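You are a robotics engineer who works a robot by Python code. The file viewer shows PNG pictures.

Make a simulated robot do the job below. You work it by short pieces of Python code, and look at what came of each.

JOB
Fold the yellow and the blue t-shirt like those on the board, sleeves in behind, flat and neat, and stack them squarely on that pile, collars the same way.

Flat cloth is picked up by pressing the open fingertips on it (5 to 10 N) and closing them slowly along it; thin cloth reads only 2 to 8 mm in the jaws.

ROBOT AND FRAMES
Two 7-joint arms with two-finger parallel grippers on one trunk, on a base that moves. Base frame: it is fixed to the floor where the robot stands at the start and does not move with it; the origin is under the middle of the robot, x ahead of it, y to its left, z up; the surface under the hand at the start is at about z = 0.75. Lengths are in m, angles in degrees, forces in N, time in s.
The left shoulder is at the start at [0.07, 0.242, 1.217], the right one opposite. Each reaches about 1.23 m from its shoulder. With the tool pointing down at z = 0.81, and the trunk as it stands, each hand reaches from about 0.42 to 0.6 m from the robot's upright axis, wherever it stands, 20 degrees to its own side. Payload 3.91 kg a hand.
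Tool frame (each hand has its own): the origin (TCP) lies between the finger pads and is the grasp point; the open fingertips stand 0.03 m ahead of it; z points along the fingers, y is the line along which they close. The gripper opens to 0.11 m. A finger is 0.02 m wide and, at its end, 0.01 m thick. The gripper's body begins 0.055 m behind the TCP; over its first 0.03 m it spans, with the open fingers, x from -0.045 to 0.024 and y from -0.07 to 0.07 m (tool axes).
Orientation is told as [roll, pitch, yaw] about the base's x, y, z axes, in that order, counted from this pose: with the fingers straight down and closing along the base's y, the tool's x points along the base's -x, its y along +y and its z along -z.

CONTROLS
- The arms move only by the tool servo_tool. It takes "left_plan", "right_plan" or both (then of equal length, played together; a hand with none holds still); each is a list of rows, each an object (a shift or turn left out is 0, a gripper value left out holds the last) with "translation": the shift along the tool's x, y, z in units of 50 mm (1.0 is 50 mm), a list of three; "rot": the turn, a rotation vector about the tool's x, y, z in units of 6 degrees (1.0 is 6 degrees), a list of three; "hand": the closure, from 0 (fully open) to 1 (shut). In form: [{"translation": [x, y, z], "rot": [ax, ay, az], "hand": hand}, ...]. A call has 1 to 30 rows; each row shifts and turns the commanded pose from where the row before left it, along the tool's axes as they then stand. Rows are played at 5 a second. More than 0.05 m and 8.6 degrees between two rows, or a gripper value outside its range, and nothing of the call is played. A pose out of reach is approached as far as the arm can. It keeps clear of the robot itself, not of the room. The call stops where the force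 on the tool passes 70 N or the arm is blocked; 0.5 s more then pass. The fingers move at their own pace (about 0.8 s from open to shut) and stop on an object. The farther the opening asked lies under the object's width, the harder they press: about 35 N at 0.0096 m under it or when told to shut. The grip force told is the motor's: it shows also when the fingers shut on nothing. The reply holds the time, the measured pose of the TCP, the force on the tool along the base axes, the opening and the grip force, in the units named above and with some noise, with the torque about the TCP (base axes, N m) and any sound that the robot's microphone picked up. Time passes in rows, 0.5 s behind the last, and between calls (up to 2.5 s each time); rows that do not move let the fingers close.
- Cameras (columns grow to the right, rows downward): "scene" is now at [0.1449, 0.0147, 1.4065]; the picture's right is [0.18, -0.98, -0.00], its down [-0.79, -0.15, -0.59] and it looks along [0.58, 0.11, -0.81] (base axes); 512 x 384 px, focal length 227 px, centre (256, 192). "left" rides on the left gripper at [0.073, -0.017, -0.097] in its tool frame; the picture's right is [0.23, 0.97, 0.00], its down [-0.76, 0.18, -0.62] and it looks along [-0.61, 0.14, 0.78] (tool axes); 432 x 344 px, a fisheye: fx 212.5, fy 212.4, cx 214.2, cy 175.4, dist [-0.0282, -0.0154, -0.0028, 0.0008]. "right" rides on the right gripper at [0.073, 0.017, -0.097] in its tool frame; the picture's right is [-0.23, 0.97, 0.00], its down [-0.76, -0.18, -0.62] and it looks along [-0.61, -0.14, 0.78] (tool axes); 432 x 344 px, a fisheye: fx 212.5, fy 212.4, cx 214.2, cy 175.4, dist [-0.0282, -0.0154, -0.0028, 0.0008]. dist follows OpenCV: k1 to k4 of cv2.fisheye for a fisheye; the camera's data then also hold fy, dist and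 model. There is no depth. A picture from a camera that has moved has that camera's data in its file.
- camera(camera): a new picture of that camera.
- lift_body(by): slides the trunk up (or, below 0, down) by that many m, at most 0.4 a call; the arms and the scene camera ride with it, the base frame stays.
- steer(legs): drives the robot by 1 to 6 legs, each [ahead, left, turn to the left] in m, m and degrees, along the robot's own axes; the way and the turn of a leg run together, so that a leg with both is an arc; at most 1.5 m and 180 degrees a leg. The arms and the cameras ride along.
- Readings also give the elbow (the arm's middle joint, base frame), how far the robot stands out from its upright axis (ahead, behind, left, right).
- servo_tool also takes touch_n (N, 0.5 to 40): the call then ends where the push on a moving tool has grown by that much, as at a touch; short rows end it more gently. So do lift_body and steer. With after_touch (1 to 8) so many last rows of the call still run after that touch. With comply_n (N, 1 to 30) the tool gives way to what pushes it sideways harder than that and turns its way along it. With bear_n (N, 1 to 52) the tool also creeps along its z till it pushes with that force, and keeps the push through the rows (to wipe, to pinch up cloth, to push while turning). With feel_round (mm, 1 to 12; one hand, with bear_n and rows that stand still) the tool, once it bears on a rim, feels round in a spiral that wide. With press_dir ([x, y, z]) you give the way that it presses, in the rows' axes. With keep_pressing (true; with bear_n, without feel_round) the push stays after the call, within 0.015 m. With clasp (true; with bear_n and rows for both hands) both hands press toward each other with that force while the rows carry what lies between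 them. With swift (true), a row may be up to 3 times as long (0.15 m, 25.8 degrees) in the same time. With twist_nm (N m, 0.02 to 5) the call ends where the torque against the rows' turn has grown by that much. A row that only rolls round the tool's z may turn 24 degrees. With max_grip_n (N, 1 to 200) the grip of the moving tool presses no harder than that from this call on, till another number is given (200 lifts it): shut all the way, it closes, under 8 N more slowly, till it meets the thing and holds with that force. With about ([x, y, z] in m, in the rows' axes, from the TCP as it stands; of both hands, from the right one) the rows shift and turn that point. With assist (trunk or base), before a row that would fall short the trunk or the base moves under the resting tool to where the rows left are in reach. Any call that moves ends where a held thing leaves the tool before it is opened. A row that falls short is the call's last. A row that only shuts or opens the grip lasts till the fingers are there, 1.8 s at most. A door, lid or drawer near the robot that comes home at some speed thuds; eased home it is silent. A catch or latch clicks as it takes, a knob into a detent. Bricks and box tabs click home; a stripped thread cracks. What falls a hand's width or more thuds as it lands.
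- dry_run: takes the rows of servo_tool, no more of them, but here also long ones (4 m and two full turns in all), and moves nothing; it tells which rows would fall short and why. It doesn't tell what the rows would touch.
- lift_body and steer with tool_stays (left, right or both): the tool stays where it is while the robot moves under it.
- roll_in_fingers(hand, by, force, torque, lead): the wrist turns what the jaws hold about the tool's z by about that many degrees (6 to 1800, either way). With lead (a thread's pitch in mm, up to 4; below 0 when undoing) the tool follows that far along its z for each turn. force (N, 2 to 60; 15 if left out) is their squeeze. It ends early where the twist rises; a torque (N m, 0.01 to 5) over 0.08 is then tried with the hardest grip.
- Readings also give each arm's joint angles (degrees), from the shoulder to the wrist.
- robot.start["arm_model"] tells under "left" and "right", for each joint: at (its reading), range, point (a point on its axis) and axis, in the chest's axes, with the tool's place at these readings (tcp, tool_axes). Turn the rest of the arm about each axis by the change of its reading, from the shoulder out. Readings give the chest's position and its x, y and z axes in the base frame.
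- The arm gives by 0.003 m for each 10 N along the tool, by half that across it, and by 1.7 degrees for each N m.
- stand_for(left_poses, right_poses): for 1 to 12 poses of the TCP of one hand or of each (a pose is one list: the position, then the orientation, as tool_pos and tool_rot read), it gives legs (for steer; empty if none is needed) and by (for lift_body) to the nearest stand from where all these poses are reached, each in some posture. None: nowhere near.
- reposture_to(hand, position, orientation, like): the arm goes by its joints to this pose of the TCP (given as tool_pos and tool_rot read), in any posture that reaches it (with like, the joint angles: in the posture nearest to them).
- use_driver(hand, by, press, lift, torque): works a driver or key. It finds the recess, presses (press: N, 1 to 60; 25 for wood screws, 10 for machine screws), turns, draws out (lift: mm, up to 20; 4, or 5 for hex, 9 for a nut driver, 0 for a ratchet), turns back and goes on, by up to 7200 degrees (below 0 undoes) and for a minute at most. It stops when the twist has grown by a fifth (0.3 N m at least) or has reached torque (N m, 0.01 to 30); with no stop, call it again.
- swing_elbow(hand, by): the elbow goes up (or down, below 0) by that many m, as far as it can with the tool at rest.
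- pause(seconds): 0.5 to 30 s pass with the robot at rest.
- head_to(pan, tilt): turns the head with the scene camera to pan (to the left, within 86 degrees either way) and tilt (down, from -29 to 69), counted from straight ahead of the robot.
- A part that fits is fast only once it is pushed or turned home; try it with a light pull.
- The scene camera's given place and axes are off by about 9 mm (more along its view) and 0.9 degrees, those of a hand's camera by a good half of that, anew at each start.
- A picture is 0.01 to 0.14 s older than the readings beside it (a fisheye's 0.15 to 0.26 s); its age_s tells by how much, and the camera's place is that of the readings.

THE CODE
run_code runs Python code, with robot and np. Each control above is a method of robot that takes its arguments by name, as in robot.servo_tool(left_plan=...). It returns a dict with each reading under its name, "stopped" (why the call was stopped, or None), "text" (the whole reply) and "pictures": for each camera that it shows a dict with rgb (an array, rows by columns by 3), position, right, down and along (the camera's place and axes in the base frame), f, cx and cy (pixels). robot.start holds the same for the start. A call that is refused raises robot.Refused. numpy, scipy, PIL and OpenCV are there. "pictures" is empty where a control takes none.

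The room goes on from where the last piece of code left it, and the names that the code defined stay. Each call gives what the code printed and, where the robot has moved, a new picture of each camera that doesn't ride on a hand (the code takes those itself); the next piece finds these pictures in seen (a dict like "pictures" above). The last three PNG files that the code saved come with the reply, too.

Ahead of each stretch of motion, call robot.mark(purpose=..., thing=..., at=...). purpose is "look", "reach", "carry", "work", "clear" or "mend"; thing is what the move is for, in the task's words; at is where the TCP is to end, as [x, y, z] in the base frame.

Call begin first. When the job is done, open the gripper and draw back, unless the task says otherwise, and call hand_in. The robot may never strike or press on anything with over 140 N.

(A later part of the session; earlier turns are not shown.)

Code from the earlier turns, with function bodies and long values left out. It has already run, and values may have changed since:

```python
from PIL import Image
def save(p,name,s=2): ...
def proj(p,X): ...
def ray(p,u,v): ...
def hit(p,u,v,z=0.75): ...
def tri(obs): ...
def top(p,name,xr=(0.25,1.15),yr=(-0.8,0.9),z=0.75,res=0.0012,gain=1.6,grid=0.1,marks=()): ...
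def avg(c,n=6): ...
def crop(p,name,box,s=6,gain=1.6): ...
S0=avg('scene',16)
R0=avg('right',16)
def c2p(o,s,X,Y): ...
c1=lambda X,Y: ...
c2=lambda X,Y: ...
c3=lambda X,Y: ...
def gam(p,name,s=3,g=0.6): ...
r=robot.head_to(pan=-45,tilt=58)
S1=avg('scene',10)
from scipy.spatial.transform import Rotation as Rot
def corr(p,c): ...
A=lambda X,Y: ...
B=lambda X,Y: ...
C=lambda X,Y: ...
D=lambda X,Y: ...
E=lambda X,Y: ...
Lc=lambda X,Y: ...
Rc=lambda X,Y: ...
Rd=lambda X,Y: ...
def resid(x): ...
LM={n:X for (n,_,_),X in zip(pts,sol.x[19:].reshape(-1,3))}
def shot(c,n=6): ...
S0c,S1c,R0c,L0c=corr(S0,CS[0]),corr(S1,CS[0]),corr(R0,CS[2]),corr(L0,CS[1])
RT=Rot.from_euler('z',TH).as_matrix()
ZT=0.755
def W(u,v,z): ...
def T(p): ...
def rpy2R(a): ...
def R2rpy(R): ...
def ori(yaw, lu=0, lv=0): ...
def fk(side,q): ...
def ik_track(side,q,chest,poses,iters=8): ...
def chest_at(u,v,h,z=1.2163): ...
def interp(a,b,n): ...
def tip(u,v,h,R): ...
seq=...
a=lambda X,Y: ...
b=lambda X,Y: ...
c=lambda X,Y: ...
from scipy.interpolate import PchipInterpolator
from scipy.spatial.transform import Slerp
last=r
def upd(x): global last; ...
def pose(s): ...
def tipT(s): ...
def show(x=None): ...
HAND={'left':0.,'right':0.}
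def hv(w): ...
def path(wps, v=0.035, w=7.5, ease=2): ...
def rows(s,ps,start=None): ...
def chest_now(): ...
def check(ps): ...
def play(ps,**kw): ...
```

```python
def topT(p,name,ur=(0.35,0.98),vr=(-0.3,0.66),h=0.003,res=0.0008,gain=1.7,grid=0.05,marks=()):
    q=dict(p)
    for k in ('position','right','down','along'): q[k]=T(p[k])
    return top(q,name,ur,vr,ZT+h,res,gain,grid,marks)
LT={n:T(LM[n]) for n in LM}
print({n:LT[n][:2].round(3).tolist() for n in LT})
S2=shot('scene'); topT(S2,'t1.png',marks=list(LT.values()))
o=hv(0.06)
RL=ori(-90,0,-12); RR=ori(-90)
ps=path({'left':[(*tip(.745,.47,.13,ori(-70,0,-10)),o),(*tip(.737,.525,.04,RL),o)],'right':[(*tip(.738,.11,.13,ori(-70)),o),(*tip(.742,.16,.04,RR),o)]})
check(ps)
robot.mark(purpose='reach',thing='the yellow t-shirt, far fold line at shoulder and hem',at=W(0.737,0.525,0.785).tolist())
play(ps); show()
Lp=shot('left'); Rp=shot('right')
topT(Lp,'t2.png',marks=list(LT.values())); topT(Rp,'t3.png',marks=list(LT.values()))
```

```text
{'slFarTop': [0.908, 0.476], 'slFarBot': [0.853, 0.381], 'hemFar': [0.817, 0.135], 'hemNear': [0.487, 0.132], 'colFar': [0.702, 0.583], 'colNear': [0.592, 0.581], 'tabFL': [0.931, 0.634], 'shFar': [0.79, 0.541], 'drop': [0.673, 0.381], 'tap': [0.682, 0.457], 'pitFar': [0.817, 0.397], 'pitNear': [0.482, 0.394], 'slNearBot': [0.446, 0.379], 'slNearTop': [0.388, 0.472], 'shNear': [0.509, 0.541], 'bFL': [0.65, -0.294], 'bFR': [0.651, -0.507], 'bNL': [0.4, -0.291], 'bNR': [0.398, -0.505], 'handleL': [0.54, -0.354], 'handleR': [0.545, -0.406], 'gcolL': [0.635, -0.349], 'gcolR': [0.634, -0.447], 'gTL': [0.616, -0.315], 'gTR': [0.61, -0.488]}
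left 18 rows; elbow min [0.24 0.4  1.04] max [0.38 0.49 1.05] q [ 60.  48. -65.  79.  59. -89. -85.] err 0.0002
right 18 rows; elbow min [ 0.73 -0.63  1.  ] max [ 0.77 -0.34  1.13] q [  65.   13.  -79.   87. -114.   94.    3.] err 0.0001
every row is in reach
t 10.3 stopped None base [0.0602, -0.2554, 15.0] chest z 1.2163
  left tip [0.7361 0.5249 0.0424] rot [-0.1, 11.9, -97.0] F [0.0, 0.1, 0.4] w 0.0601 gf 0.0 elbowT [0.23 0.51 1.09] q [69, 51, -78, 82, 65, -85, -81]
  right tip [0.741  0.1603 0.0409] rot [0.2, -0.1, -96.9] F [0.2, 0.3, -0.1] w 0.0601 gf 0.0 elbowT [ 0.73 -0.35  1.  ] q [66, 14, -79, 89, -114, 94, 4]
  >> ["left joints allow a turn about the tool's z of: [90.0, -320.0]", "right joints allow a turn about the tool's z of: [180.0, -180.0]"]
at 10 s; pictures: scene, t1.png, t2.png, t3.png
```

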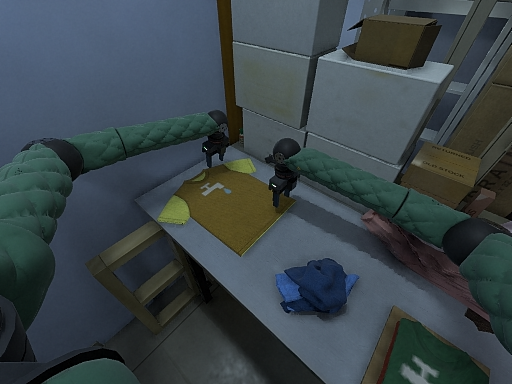

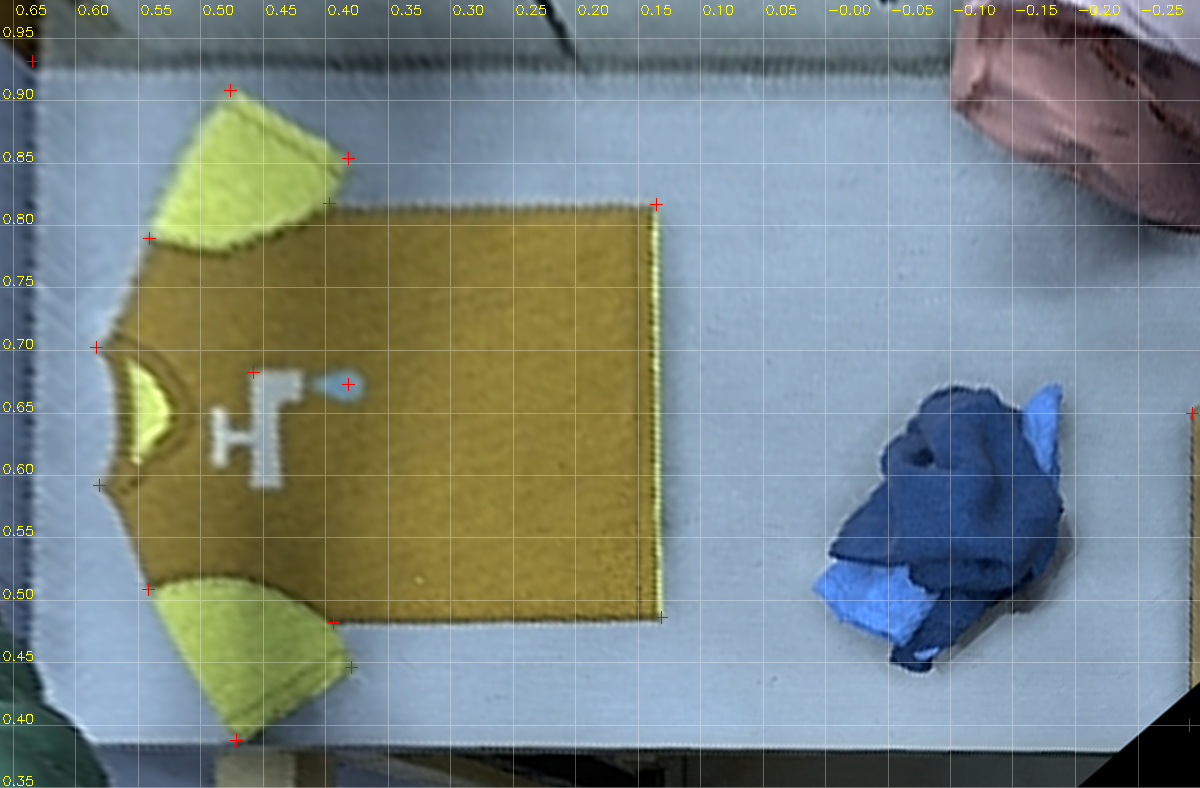

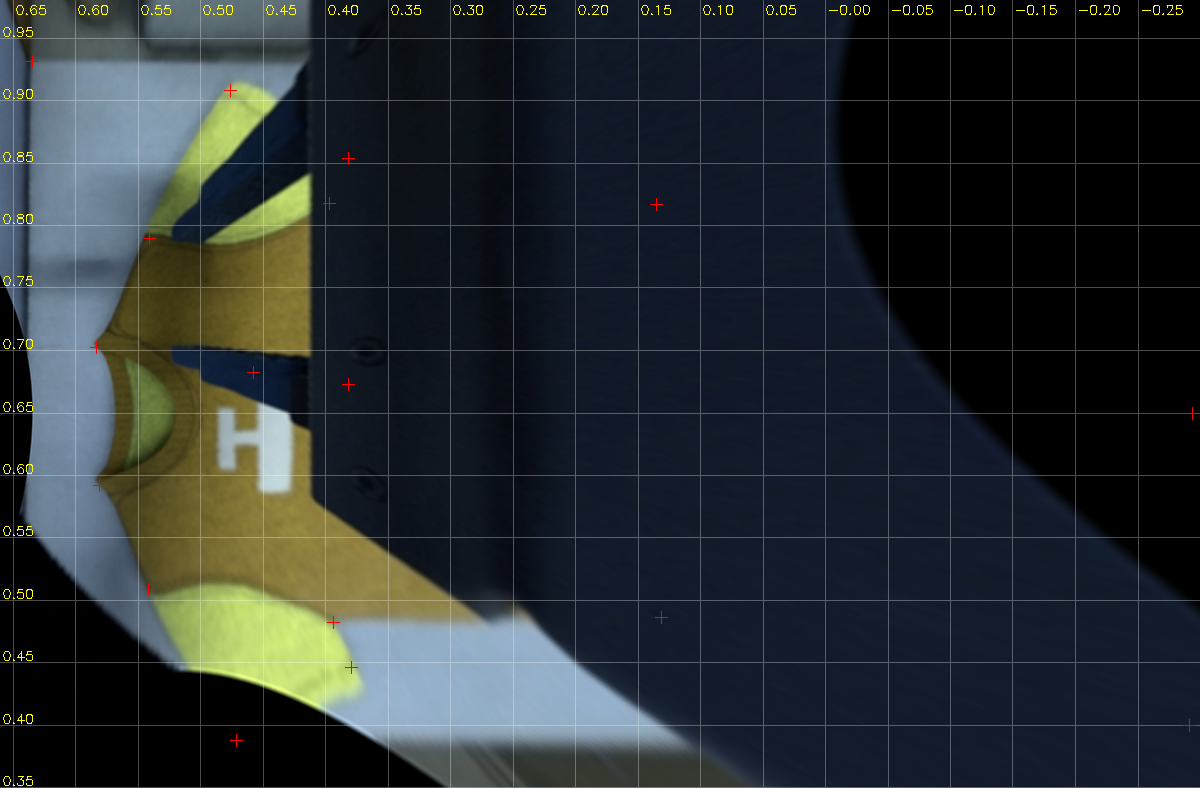

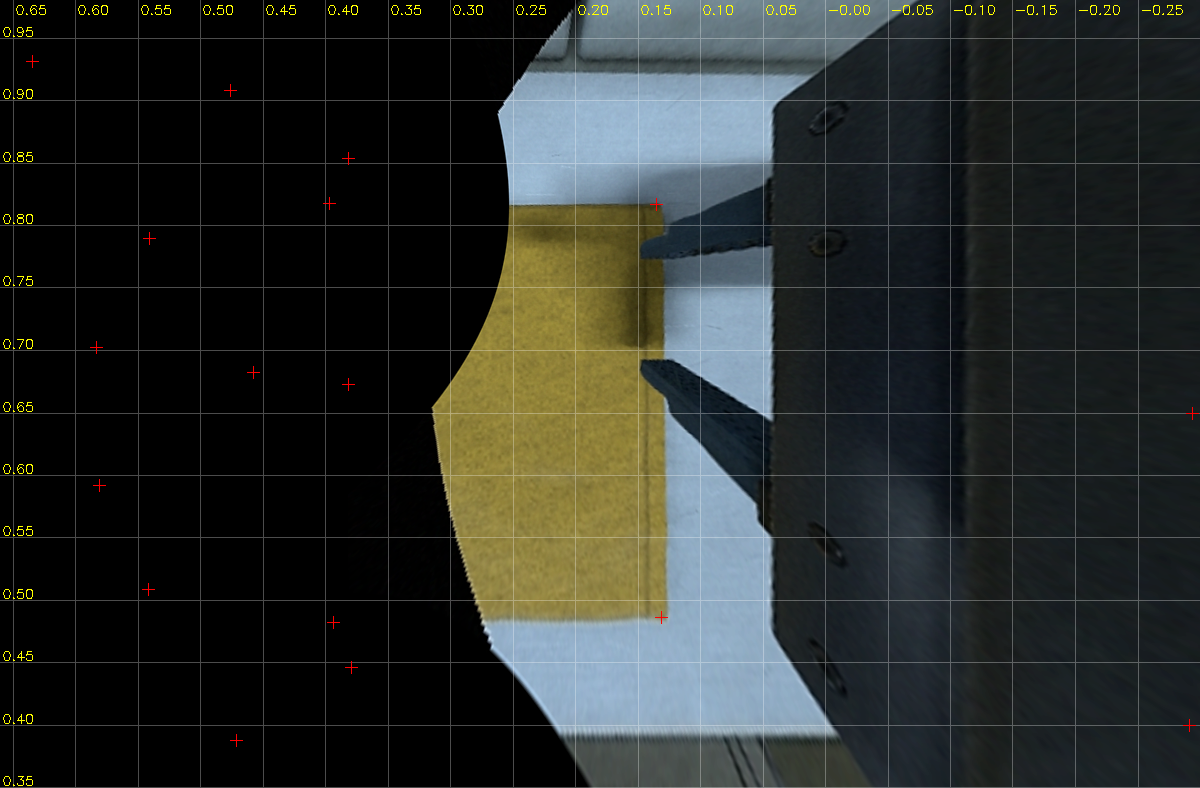

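```python
def still(s,n,h=None): return [{'translation':[0,0,0],'rot':[0,0,0],'hand':HAND[s] if h is None else h} for _ in range(n)]
ps=path({'left':[tip(.738,.527,.013,RL)],'right':[tip(.742,.155,.013,RR)]},v=0.015,ease=1)
play(ps); show()
upd(robot.servo_tool(left_plan=still('left',5),right_plan=still('right',5),bear_n=7)); show()
```

```text
t 11.3 stopped None base [0.0602, -0.2554, 15.0] chest z 1.2163
  left tip [0.7379 0.5271 0.0131] rot [-0.1, 11.8, -97.0] F [0.5, -0.2, 0.5] w 0.0601 gf 0.1 elbowT [0.24 0.5  1.08] q [67, 50, -78, 80, 64, -83, -81]
  right tip [0.7422 0.1545 0.013 ] rot [0.2, -0.1, -96.9] F [-0.1, 0.3, 0.1] w 0.0601 gf 0.0 elbowT [ 0.73 -0.35  0.99] q [64, 14, -80, 88, -116, 92, 3]
  >> ["left joints allow a turn about the tool's z of: [90.0, -320.0]", "right joints allow a turn about the tool's z of: [190.0, -180.0]"]
t 12.6 stopped None base [0.0602, -0.2554, 15.0] chest z 1.2163
  left tip [0.7379 0.5295 0.    ] rot [-0.1, 11.8, -97.1] F [0.5, 0.0, 1.1] w 0.0601 gf 0.1 elbowT [0.24 0.5  1.07] q [66, 50, -78, 79, 64, -82, -82]
  right tip [7.424e-01 1.551e-01 6.000e-04] rot [0.2, -0.1, -96.9] F [0.2, -0.1, 0.1] w 0.0601 gf 0.0 elbowT [ 0.73 -0.35  0.99] q [64, 14, -80, 88, -116, 91, 3]
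  >> ["left joints allow a turn about the tool's z of: [90.0, -320.0]", "right joints allow a turn about the tool's z of: [190.0, -180.0]"]
at 13 s; pictures: scene
```

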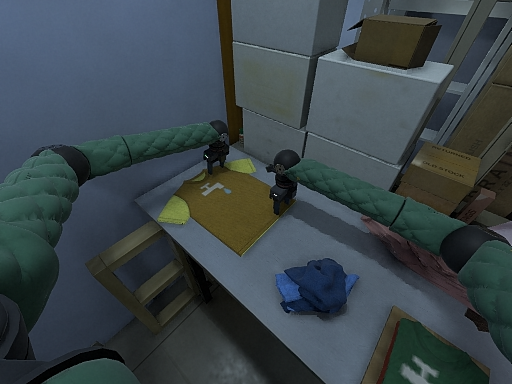

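```python
np.set_printoptions(suppress=True)
upd(robot.servo_tool(left_plan=still('left',7),right_plan=still('right',7),bear_n=7)); show()
def hands(n=3,g=0.7,name='h.png'):
    ps=[shot(c,n) for c in ('left','right')]
    im=np.hstack([(255*(p['rgb']/255.)**g).astype(np.uint8) for p in ps])
    Image.fromarray(im).resize((im.shape[1]*2,im.shape[0]*2),Image.BICUBIC).save(name); return ps
_=hands()
```

```text
t 14.2 stopped None base [0.0601, -0.2554, 15.0] chest z 1.2164
  left tip [ 0.7378  0.5297 -0.0008] rot [-0.1, 11.8, -97.0] F [0.0, -0.9, 7.3] w 0.0601 gf 0.1 elbowT [0.24 0.5  1.07] q [66, 50, -78, 79, 64, -82, -82]
  right tip [ 0.7419  0.155  -0.002 ] rot [0.1, 0.0, -96.9] F [-1.3, 0.2, 8.0] w 0.0601 gf 0.1 elbowT [ 0.73 -0.35  0.99] q [64, 14, -81, 87, -116, 91, 3]
  >> ["left joints allow a turn about the tool's z of: [90.0, -320.0]", "right joints allow a turn about the tool's z of: [200.0, -180.0]"]
at 14 s; pictures: scene, h.png
```

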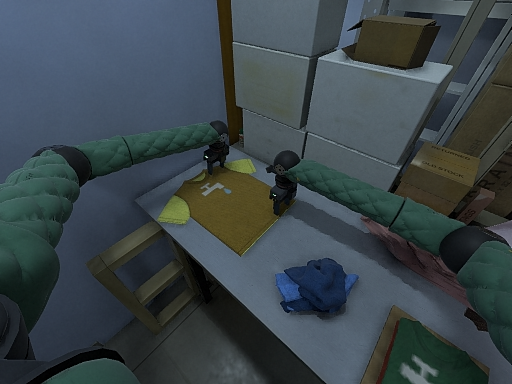

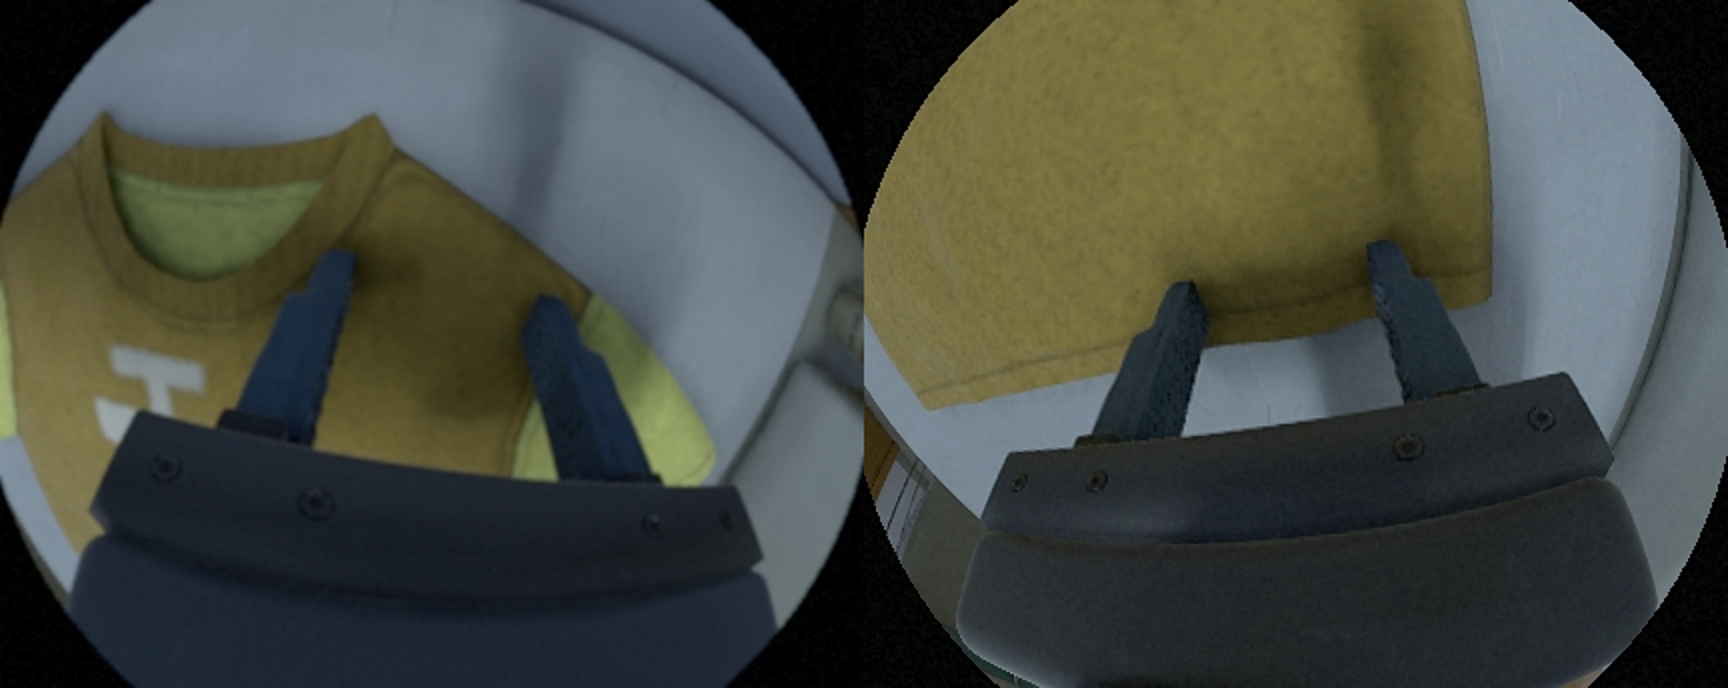

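```python
def closing(s,n=10,extra=3): return [{'translation':[0,0,0],'rot':[0,0,0],'hand':float(h)} for h in list(np.linspace(HAND[s],1,n+1)[1:])+[1.]*extra]
def pinch(sides,n=10,f=7):
    x=upd(robot.servo_tool(**{s+'_plan':closing(s,n) for s in sides},bear_n=f))
    for s in sides: HAND[s]=1.
    show(); return x
robot.mark(purpose='work',thing='pinch the yellow t-shirt at its fold line',at=pose('left')[0].tolist())
pinch(['left','right']); _=hands()
Sx=shot('scene',10); crop(Sx,'c1.png',(150,130,320,265),7,2.0)
```

```text
t 42.2 stopped None base [0.0602, -0.2554, 15.0] chest z 1.2163
  left tip [ 0.7388  0.5301 -0.0007] rot [0.1, 11.8, -97.1] F [-1.2, -0.6, 7.0] w 0.005 gf 35.1 elbowT [0.24 0.5  1.07] q [66, 50, -78, 79, 64, -82, -82]
  right tip [ 0.7421  0.1554 -0.0018] rot [-0.1, -0.1, -96.8] F [-1.0, 0.9, 6.0] w 0.0083 gf 5.2 elbowT [ 0.73 -0.35  0.99] q [64, 14, -81, 87, -116, 91, 3]
  >> ["left joints allow a turn about the tool's z of: [90.0, -320.0]", "right joints allow a turn about the tool's z of: [200.0, -180.0]"]
at 42 s; pictures: scene, h.png, c1.png
```

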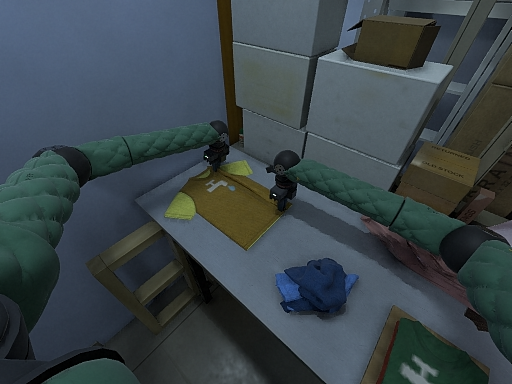

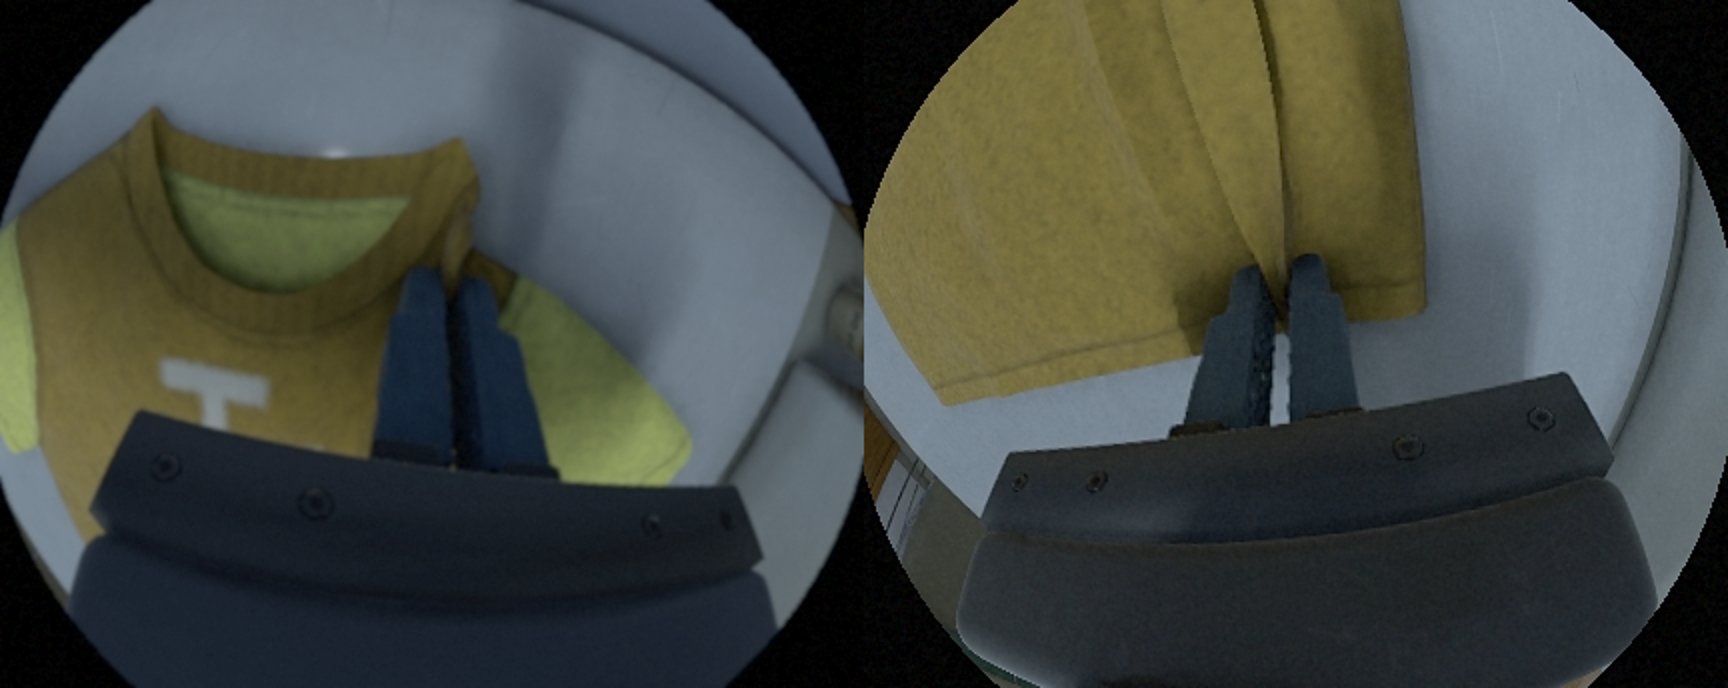

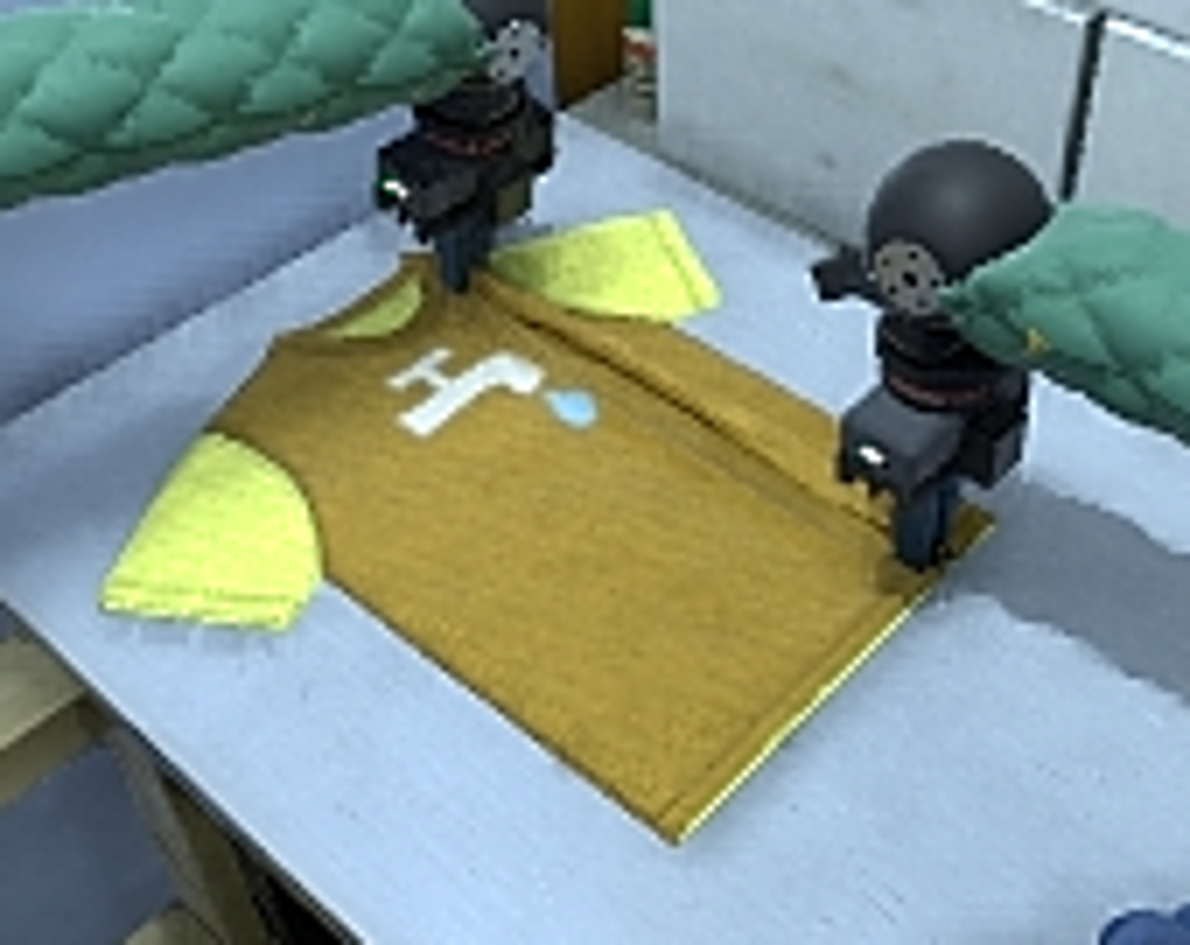

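```python
upd(robot.servo_tool(left_plan=still('left',1),right_plan=still('right',1))); show()
```

```text
t 42.5 stopped None base [0.0602, -0.2554, 15.0] chest z 1.2163
  left tip [ 0.7388  0.5301 -0.0007] rot [0.1, 11.8, -97.1] F [-1.2, -0.7, 7.0] w 0.005 gf 35.4 elbowT [0.24 0.5  1.07] q [66, 50, -78, 79, 64, -82, -82]
  right tip [ 0.7422  0.1554 -0.0018] rot [-0.1, -0.1, -96.8] F [-1.4, 0.6, 6.1] w 0.0083 gf 5.4 elbowT [ 0.73 -0.35  0.99] q [64, 14, -81, 87, -116, 91, 3]
  >> ["left joints allow a turn about the tool's z of: [90.0, -320.0]", "right joints allow a turn about the tool's z of: [200.0, -180.0]"]
at 43 s; pictures: scene
```

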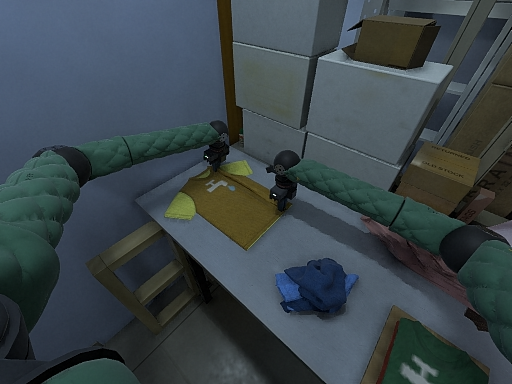

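```python
upd(robot.servo_tool(right_plan=still('right',3),max_grip_n=35)); show()
```

```text
t 43.2 stopped None base [0.0602, -0.2554, 15.0] chest z 1.2163
  left tip [ 0.7388  0.5301 -0.0007] rot [0.1, 11.8, -97.1] F [-1.2, -0.8, 6.9] w 0.005 gf 35.0 elbowT [0.24 0.5  1.07] q [66, 50, -78, 79, 64, -82, -82]
  right tip [ 0.7422  0.1554 -0.0018] rot [-0.1, -0.1, -96.8] F [-0.9, 0.7, 6.2] w 0.0083 gf 5.2 elbowT [ 0.73 -0.35  0.99] q [64, 14, -81, 87, -116, 91, 3]
  >> ["right joints allow a turn about the tool's z of: [200.0, -180.0]"]
at 43 s; pictures: scene
```

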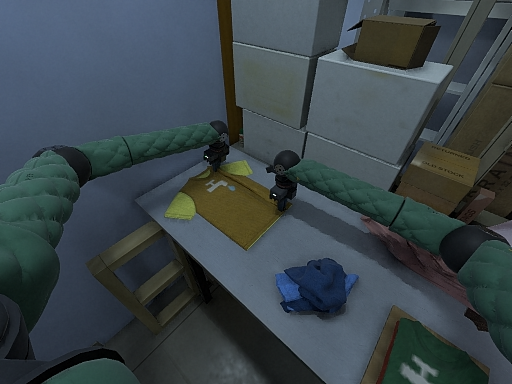

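```python
upd(robot.servo_tool(right_plan=still('right',1,hv(0.013))+still('right',2,1.0),max_grip_n=200)); show()
_=hands()
```

```text
t 54.8 stopped None base [0.0602, -0.2554, 15.0] chest z 1.2163
  left tip [ 0.7388  0.5301 -0.0007] rot [0.1, 11.8, -97.1] F [-1.4, -0.8, 7.3] w 0.005 gf 35.2 elbowT [0.24 0.5  1.07] q [66, 50, -78, 79, 64, -82, -82]
  right tip [ 0.7428  0.1554 -0.0013] rot [-0.1, -0.2, -96.8] F [0.0, 1.0, 2.0] w 0.0069 gf 15.7 elbowT [ 0.73 -0.35  0.99] q [64, 14, -81, 87, -116, 91, 3]
  >> ["right joints allow a turn about the tool's z of: [190.0, -180.0]"]
at 55 s; pictures: scene, h.png
```

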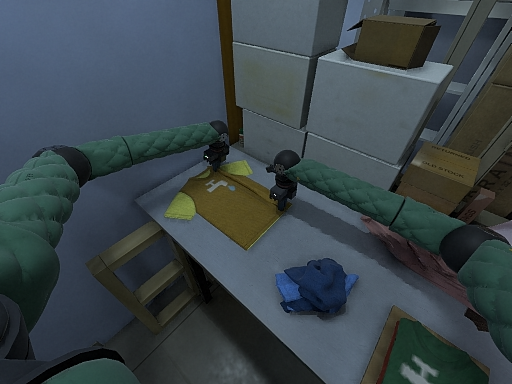

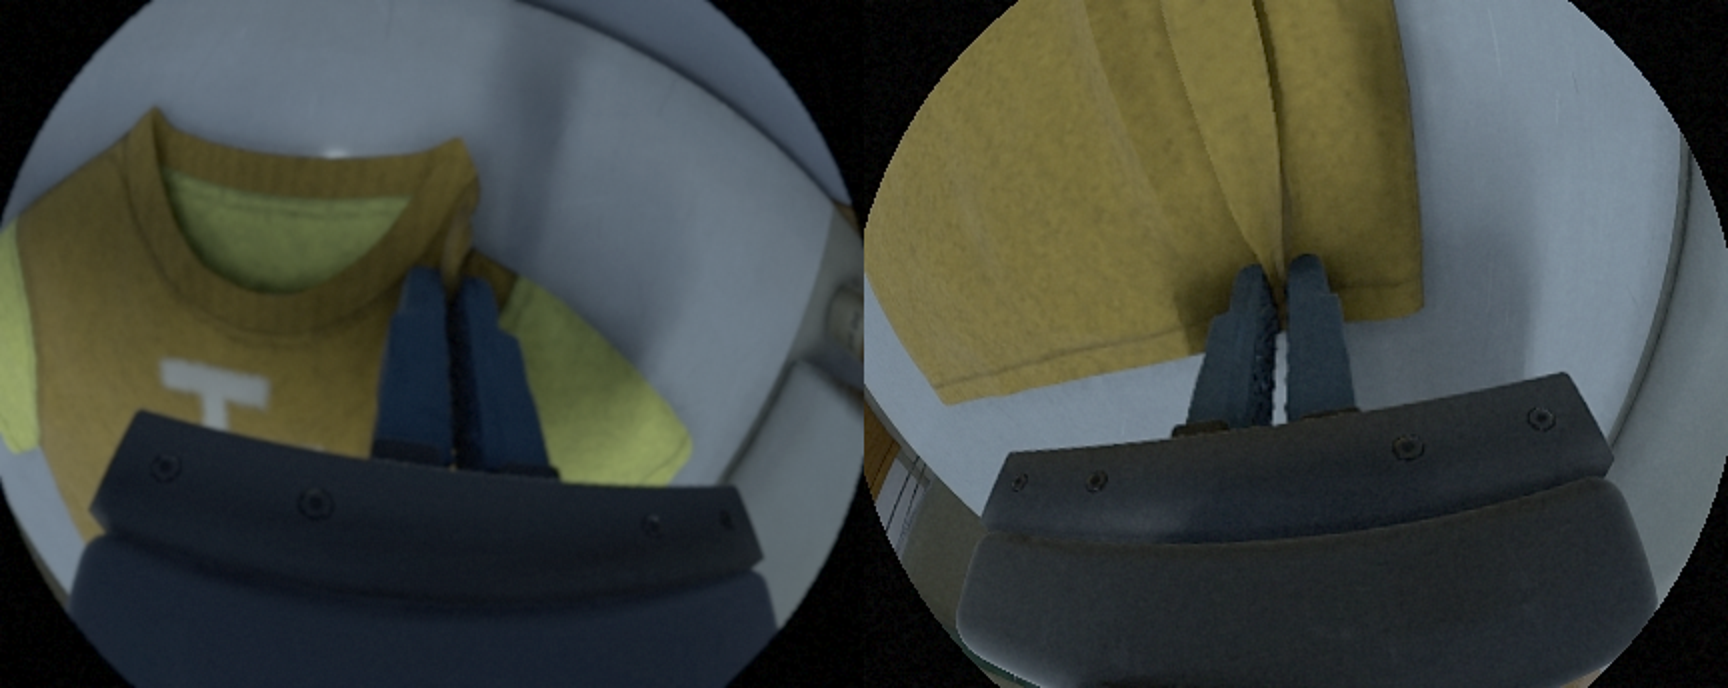

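```python
robot.mark(purpose='work',thing='lift the yellow t-shirt by its fold line to turn it over',at=W(0.68,0.5,1.15).tolist())
ps=path({'left':[tip(.728,.527,.11,RL)],'right':[tip(.732,.151,.11,RR)]},v=0.02)
play(ps); show(); _=hands()
Sx=shot('scene',10); crop(Sx,'c1.png',(150,110,320,265),7,2.0)
```

```text
t 57.2 stopped None base [0.0602, -0.2554, 15.0] chest z 1.216
  left tip [0.7272 0.5268 0.1073] rot [-0.2, 12.1, -96.7] F [-0.1, -0.8, 0.1] w 0.005 gf 34.5 elbowT [0.22 0.51 1.11] q [72, 53, -76, 85, 67, -90, -80]
  right tip [0.7313 0.1504 0.1062] rot [0.0, 0.3, -97.3] F [-0.1, 0.7, 0.4] w 0.0069 gf 15.1 elbowT [ 0.75 -0.36  1.03] q [69, 15, -77, 94, -110, 97, 7]
  >> ["left joints allow a turn about the tool's z of: [90.0, -280.0]", "right joints allow a turn about the tool's z of: [170.0, -180.0]"]
at 57 s; pictures: scene, h.png, c1.png
```

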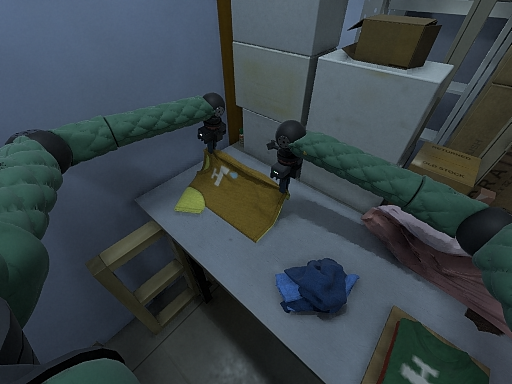

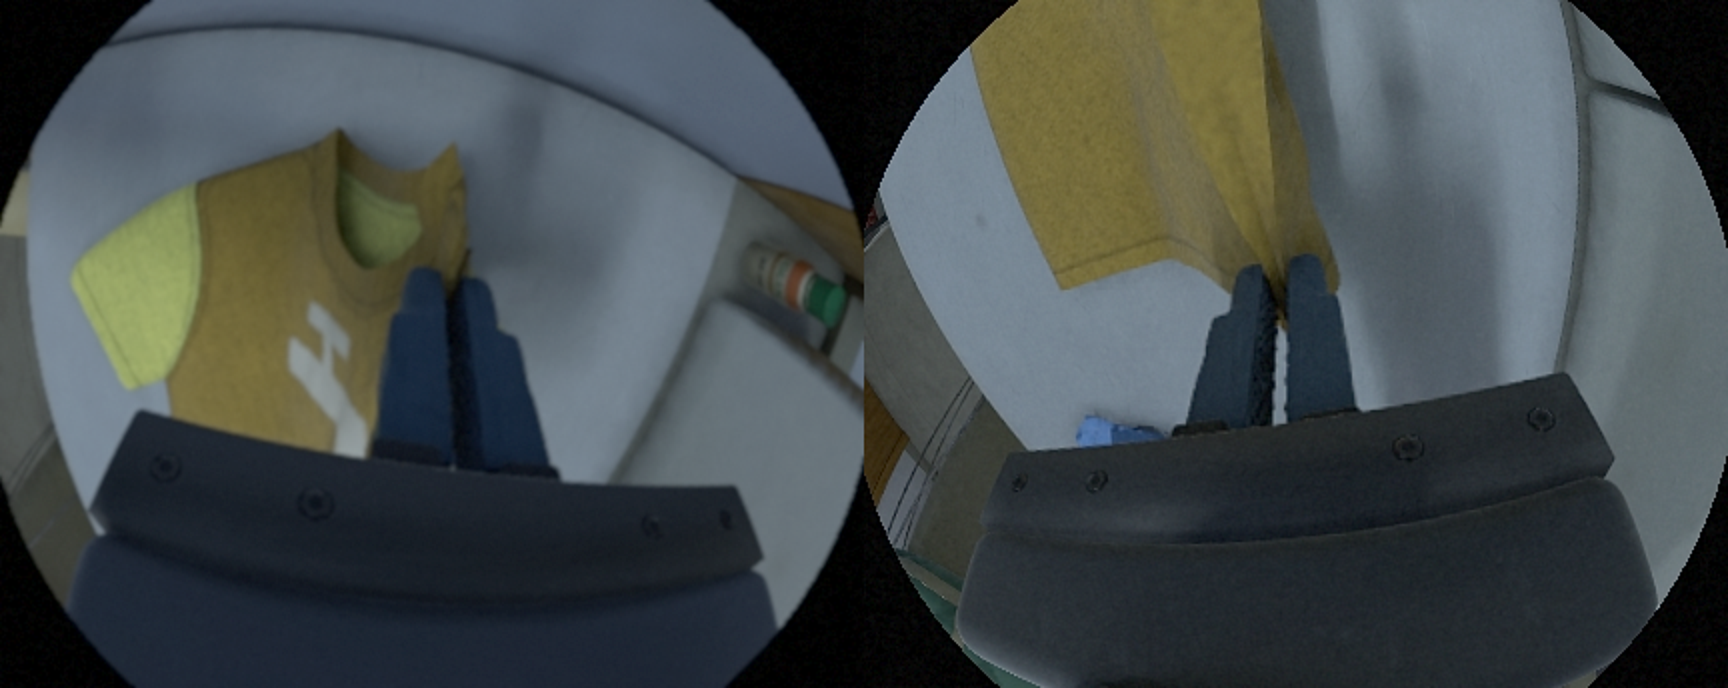

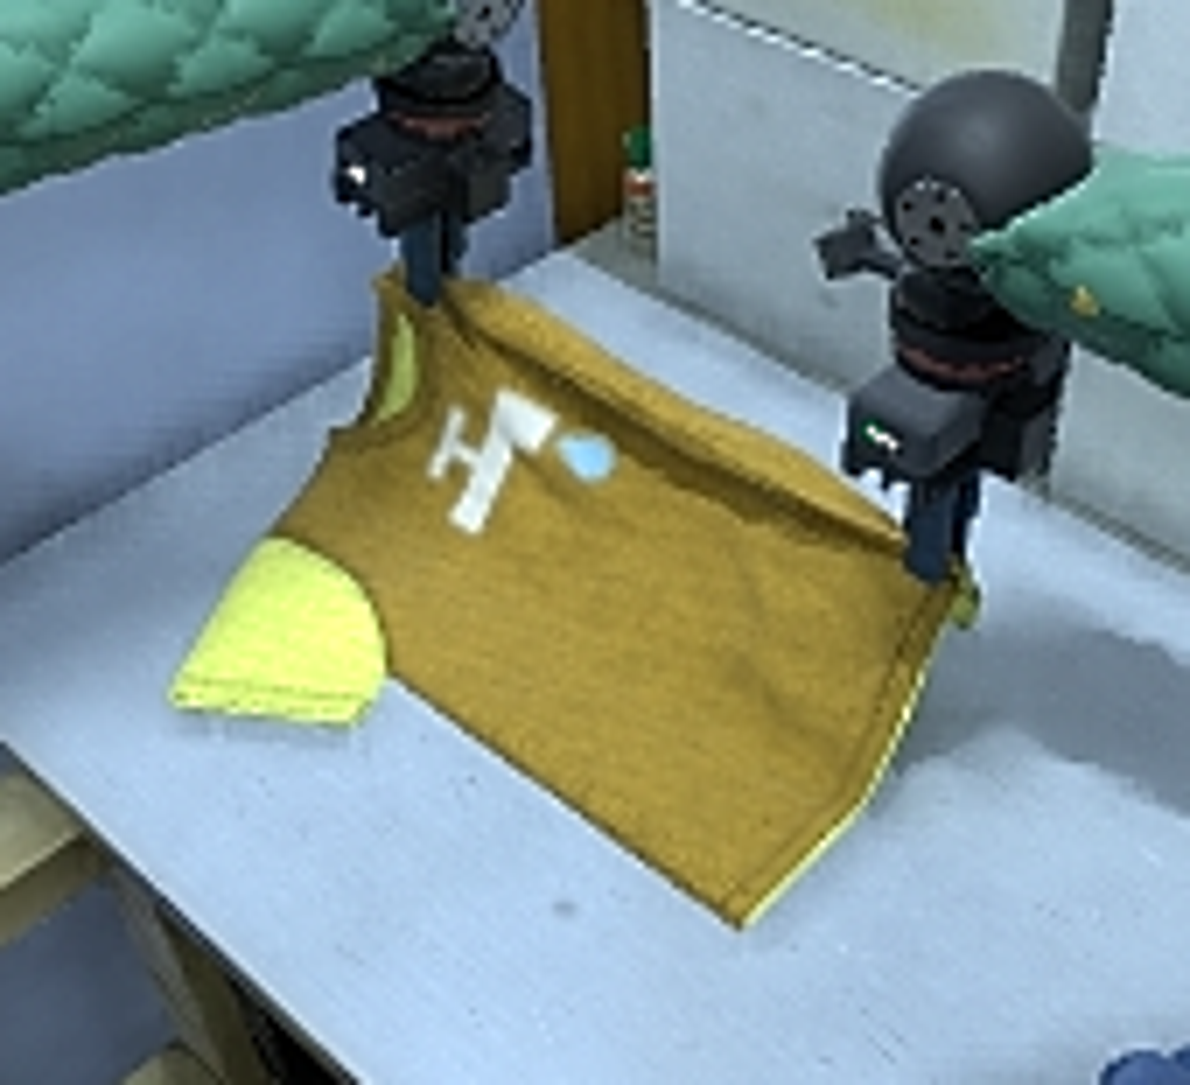

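```python
def pair(cu,cv,h,a,d,tilt,inl=12,inr=0):
    # a: turn of the pair from 'left at +v'; tilt: wrists lean toward the print side
    Ra=RT@Rot.from_euler('z',a,degrees=True).as_matrix()@RT.T
    Rt_=RT@Rot.from_euler('y',-tilt,degrees=True).as_matrix()@RT.T
    Rl=Ra@Rt_@ori(-90,0,-inl); Rr=Ra@Rt_@ori(-90,0,inr)
    e=np.array([-np.sin(np.radians(a)),np.cos(np.radians(a))])*d/2
    return tip(cu+e[0],cv+e[1],h,Rl),tip(cu-e[0],cv-e[1],h,Rr)
def both(l): return {'left':[x[0] for x in l],'right':[x[1] for x in l]}
d=0.377
wl=[pair(.715,.335,.22,0,d,4),pair(.70,.335,.32,10,d,10),pair(.68,.35,.365,30,d,16),pair(.66,.385,.37,52,d,21),pair(.648,.425,.365,73,d,25),pair(.643,.455,.355,90,d,28)]
ps=path(both(wl),v=0.03,w=6.5); check(ps)
print([round(np.linalg.norm((a[0]+.03*a[1][:,2])-(b[0]+.03*b[1][:,2])),3) for a,b in zip(ps['left'],ps['right'])])
```

```text
left 23 rows; elbow min [0.02 0.52 1.11] max [0.23 0.55 1.28] q [ 112.   73. -105.  123.   78. -115.   25.] err 0.0001
right 23 rows; elbow min [ 0.68 -0.35  1.04] max [ 0.77 -0.11  1.2 ] q [  87.  -11.  -69.   45. -100.   76. -104.] err 0.0001
every row is in reach
[np.float64(0.377), np.float64(0.377), np.float64(0.377), np.float64(0.377), np.float64(0.377), np.float64(0.376), np.float64(0.376), np.float64(0.376), np.float64(0.377), np.float64(0.376), np.float64(0.375), np.float64(0.377), np.float64(0.378), np.float64(0.377), np.float64(0.377), np.float64(0.377), np.float64(0.377), np.float64(0.377), np.float64(0.377), np.float64(0.376), np.float64(0.377), np.float64(0.377), np.float64(0.377)]
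at 57 s; pictures: scene
```

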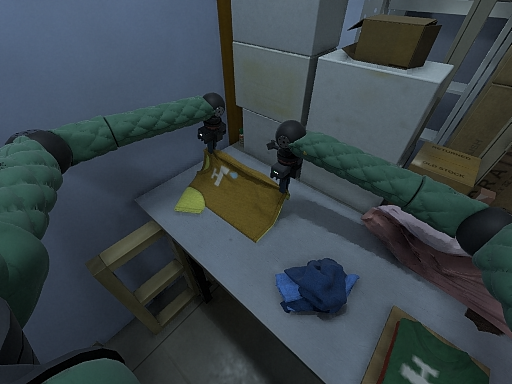

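```python
play(ps); show(); _=hands()
Sx=shot('scene',10); crop(Sx,'c1.png',(90,50,320,265),5,2.0)
```

```text
t 62.6 stopped None base [0.0601, -0.2554, 15.0] chest z 1.2173
  left tip [0.4535 0.456  0.3539] rot [28.8, 10.4, -1.5] F [0.7, 0.2, 0.7] w 0.0046 gf 34.5 elbowT [0.03 0.54 1.28] q [111, 74, -103, 125, 78, -116, 26]
  right tip [0.8314 0.455  0.3534] rot [28.0, 0.1, -7.1] F [-0.5, -0.3, 0.0] w 0.0063 gf 13.2 elbowT [ 0.69 -0.13  1.23] q [90, -9, -75, 49, -95, 73, -102]
  >> ["left joints allow a turn about the tool's z of: [190.0, -140.0]", "right joints allow a turn about the tool's z of: [280.0, -60.0]"]
at 64 s; pictures: scene, h.png, c1.png
```

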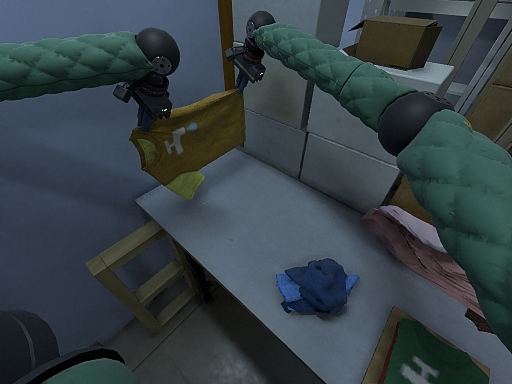

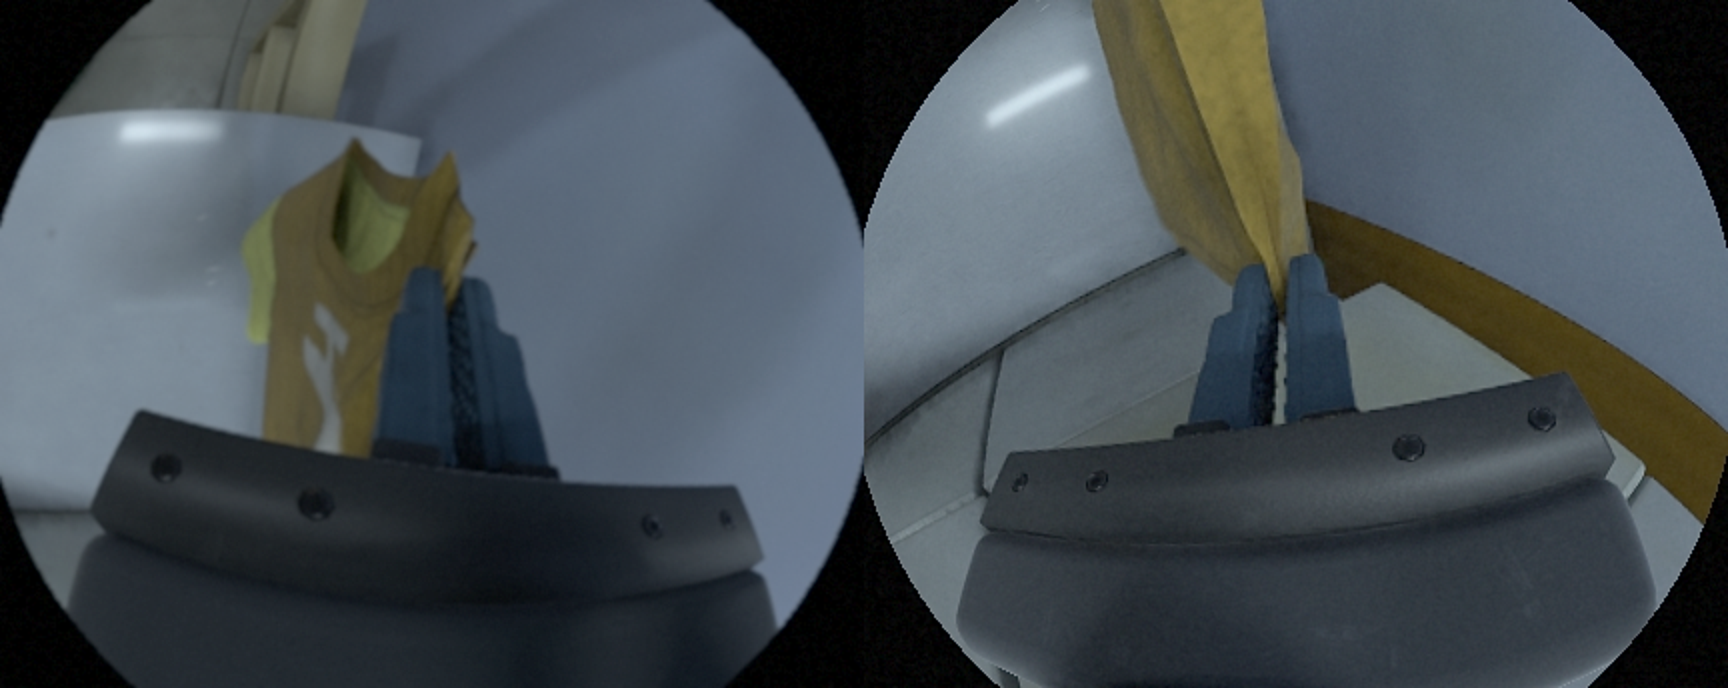

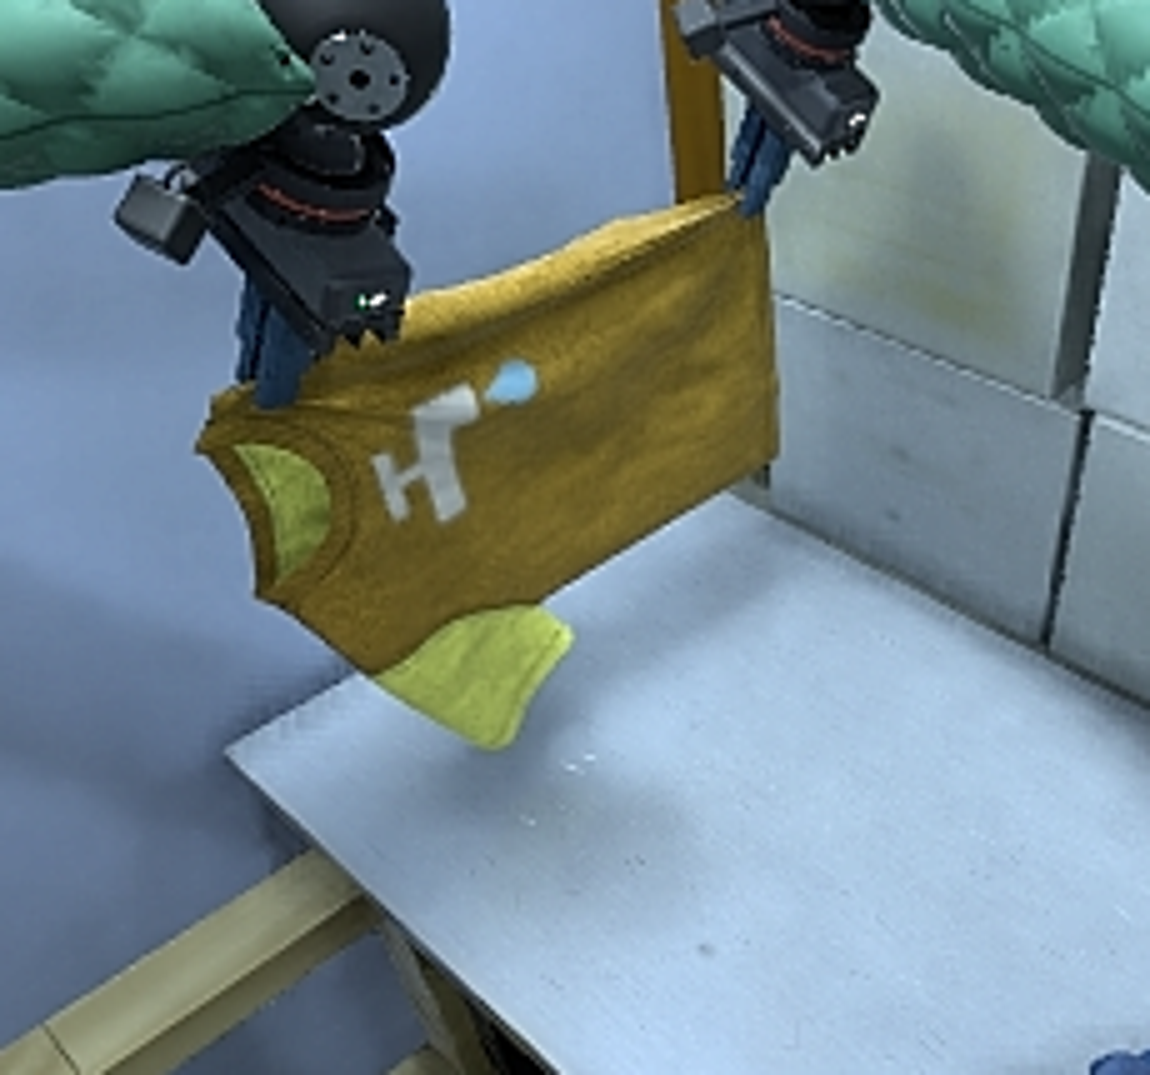

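```python
Lp=_[0]
for a_,b_ in [((500,748),(243,243)),((572,635),(252,340)),((372,674),(283,193)),((258,597),(355,140))]:
    X,e=tri([(Sx,*c2p((90,50),5,*a_)),(Lp,*c2p((0,0),2,*b_))]); print(T(X).round(3)-[0,0,ZT],e)
wl=[pair(.643,.445,.315,90,d,28),pair(.643,.40,.28,90,d,29),pair(.643,.31,.205,90,d,30),pair(.643,.21,.115,90,d,31),pair(.643,.14,.05,90,d,32),pair(.643,.105,.016,90,d,33)]
ps=path(both(wl),v=0.022,w=6.5); check(ps)
```

```text
[0.521 0.435 0.038] [array([ 0.4, -0.3]), array([ 0.3, -0.9])]
[0.607 0.441 0.093] [array([0., 0.]), array([ 0., -0.])]
[0.451 0.444 0.156] [array([ 0.4, -0.1]), array([ 0.3, -0.7])]
[0.407 0.461 0.238] [array([-0.2,  0. ]), array([-0.3,  0.4])]
left 25 rows; elbow min [0.04 0.44 1.11] max [0.37 0.55 1.27] q [  79.   35. -114.  129.   68. -108.   82.] err 0.0001
right 25 rows; elbow min [ 0.68 -0.5   1.02] max [ 0.76 -0.12  1.22] q [  65.   31.  -83.   93. -107.   52.  -98.] err 0.0002
every row is in reach
at 64 s; pictures: scene
```

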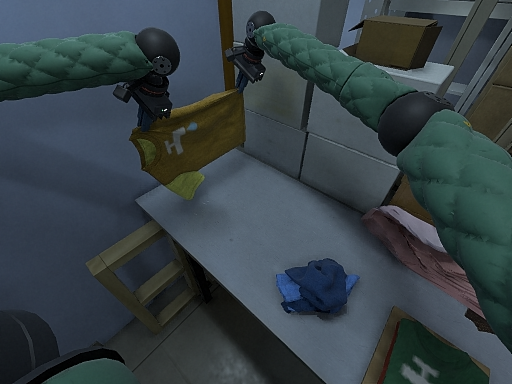

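```python
wl=[pair(.643,.452,.312,90,d,28),pair(.643,.39,.282,90,d,29),pair(.643,.30,.205,90,d,30),pair(.643,.205,.115,90,d,31),pair(.643,.138,.05,90,d,32),pair(.643,.10,.014,90,d,33)]
ps=path(both(wl),v=0.022,w=6.5)
robot.mark(purpose='work',thing='lay the yellow t-shirt print down with one side folded in',at=ps['left'][-1][0].tolist())
play(ps); show(); _=hands()
Sx=shot('scene',10); topT(Sx,'t1.png')
```

```text
t 70.8 stopped None base [0.0602, -0.2554, 15.0] chest z 1.2164
  left tip [0.4544 0.0991 0.0141] rot [33.4, 10.1, -0.4] F [0.9, 0.3, 0.4] w 0.0046 gf 34.9 elbowT [0.4  0.43 1.15] q [84, 33, -120, 131, 71, -103, 85]
  right tip [0.8316 0.0999 0.0153] rot [32.7, -0.1, -7.0] F [-0.3, -0.1, 0.5] w 0.0063 gf 12.8 elbowT [ 0.74 -0.51  1.02] q [65, 32, -83, 95, -109, 53, -96]
  >> ["left joints allow a turn about the tool's z of: [260.0, -90.0]", "right joints allow a turn about the tool's z of: [310.0, -80.0]"]
at 71 s; pictures: scene, h.png, t1.png
```

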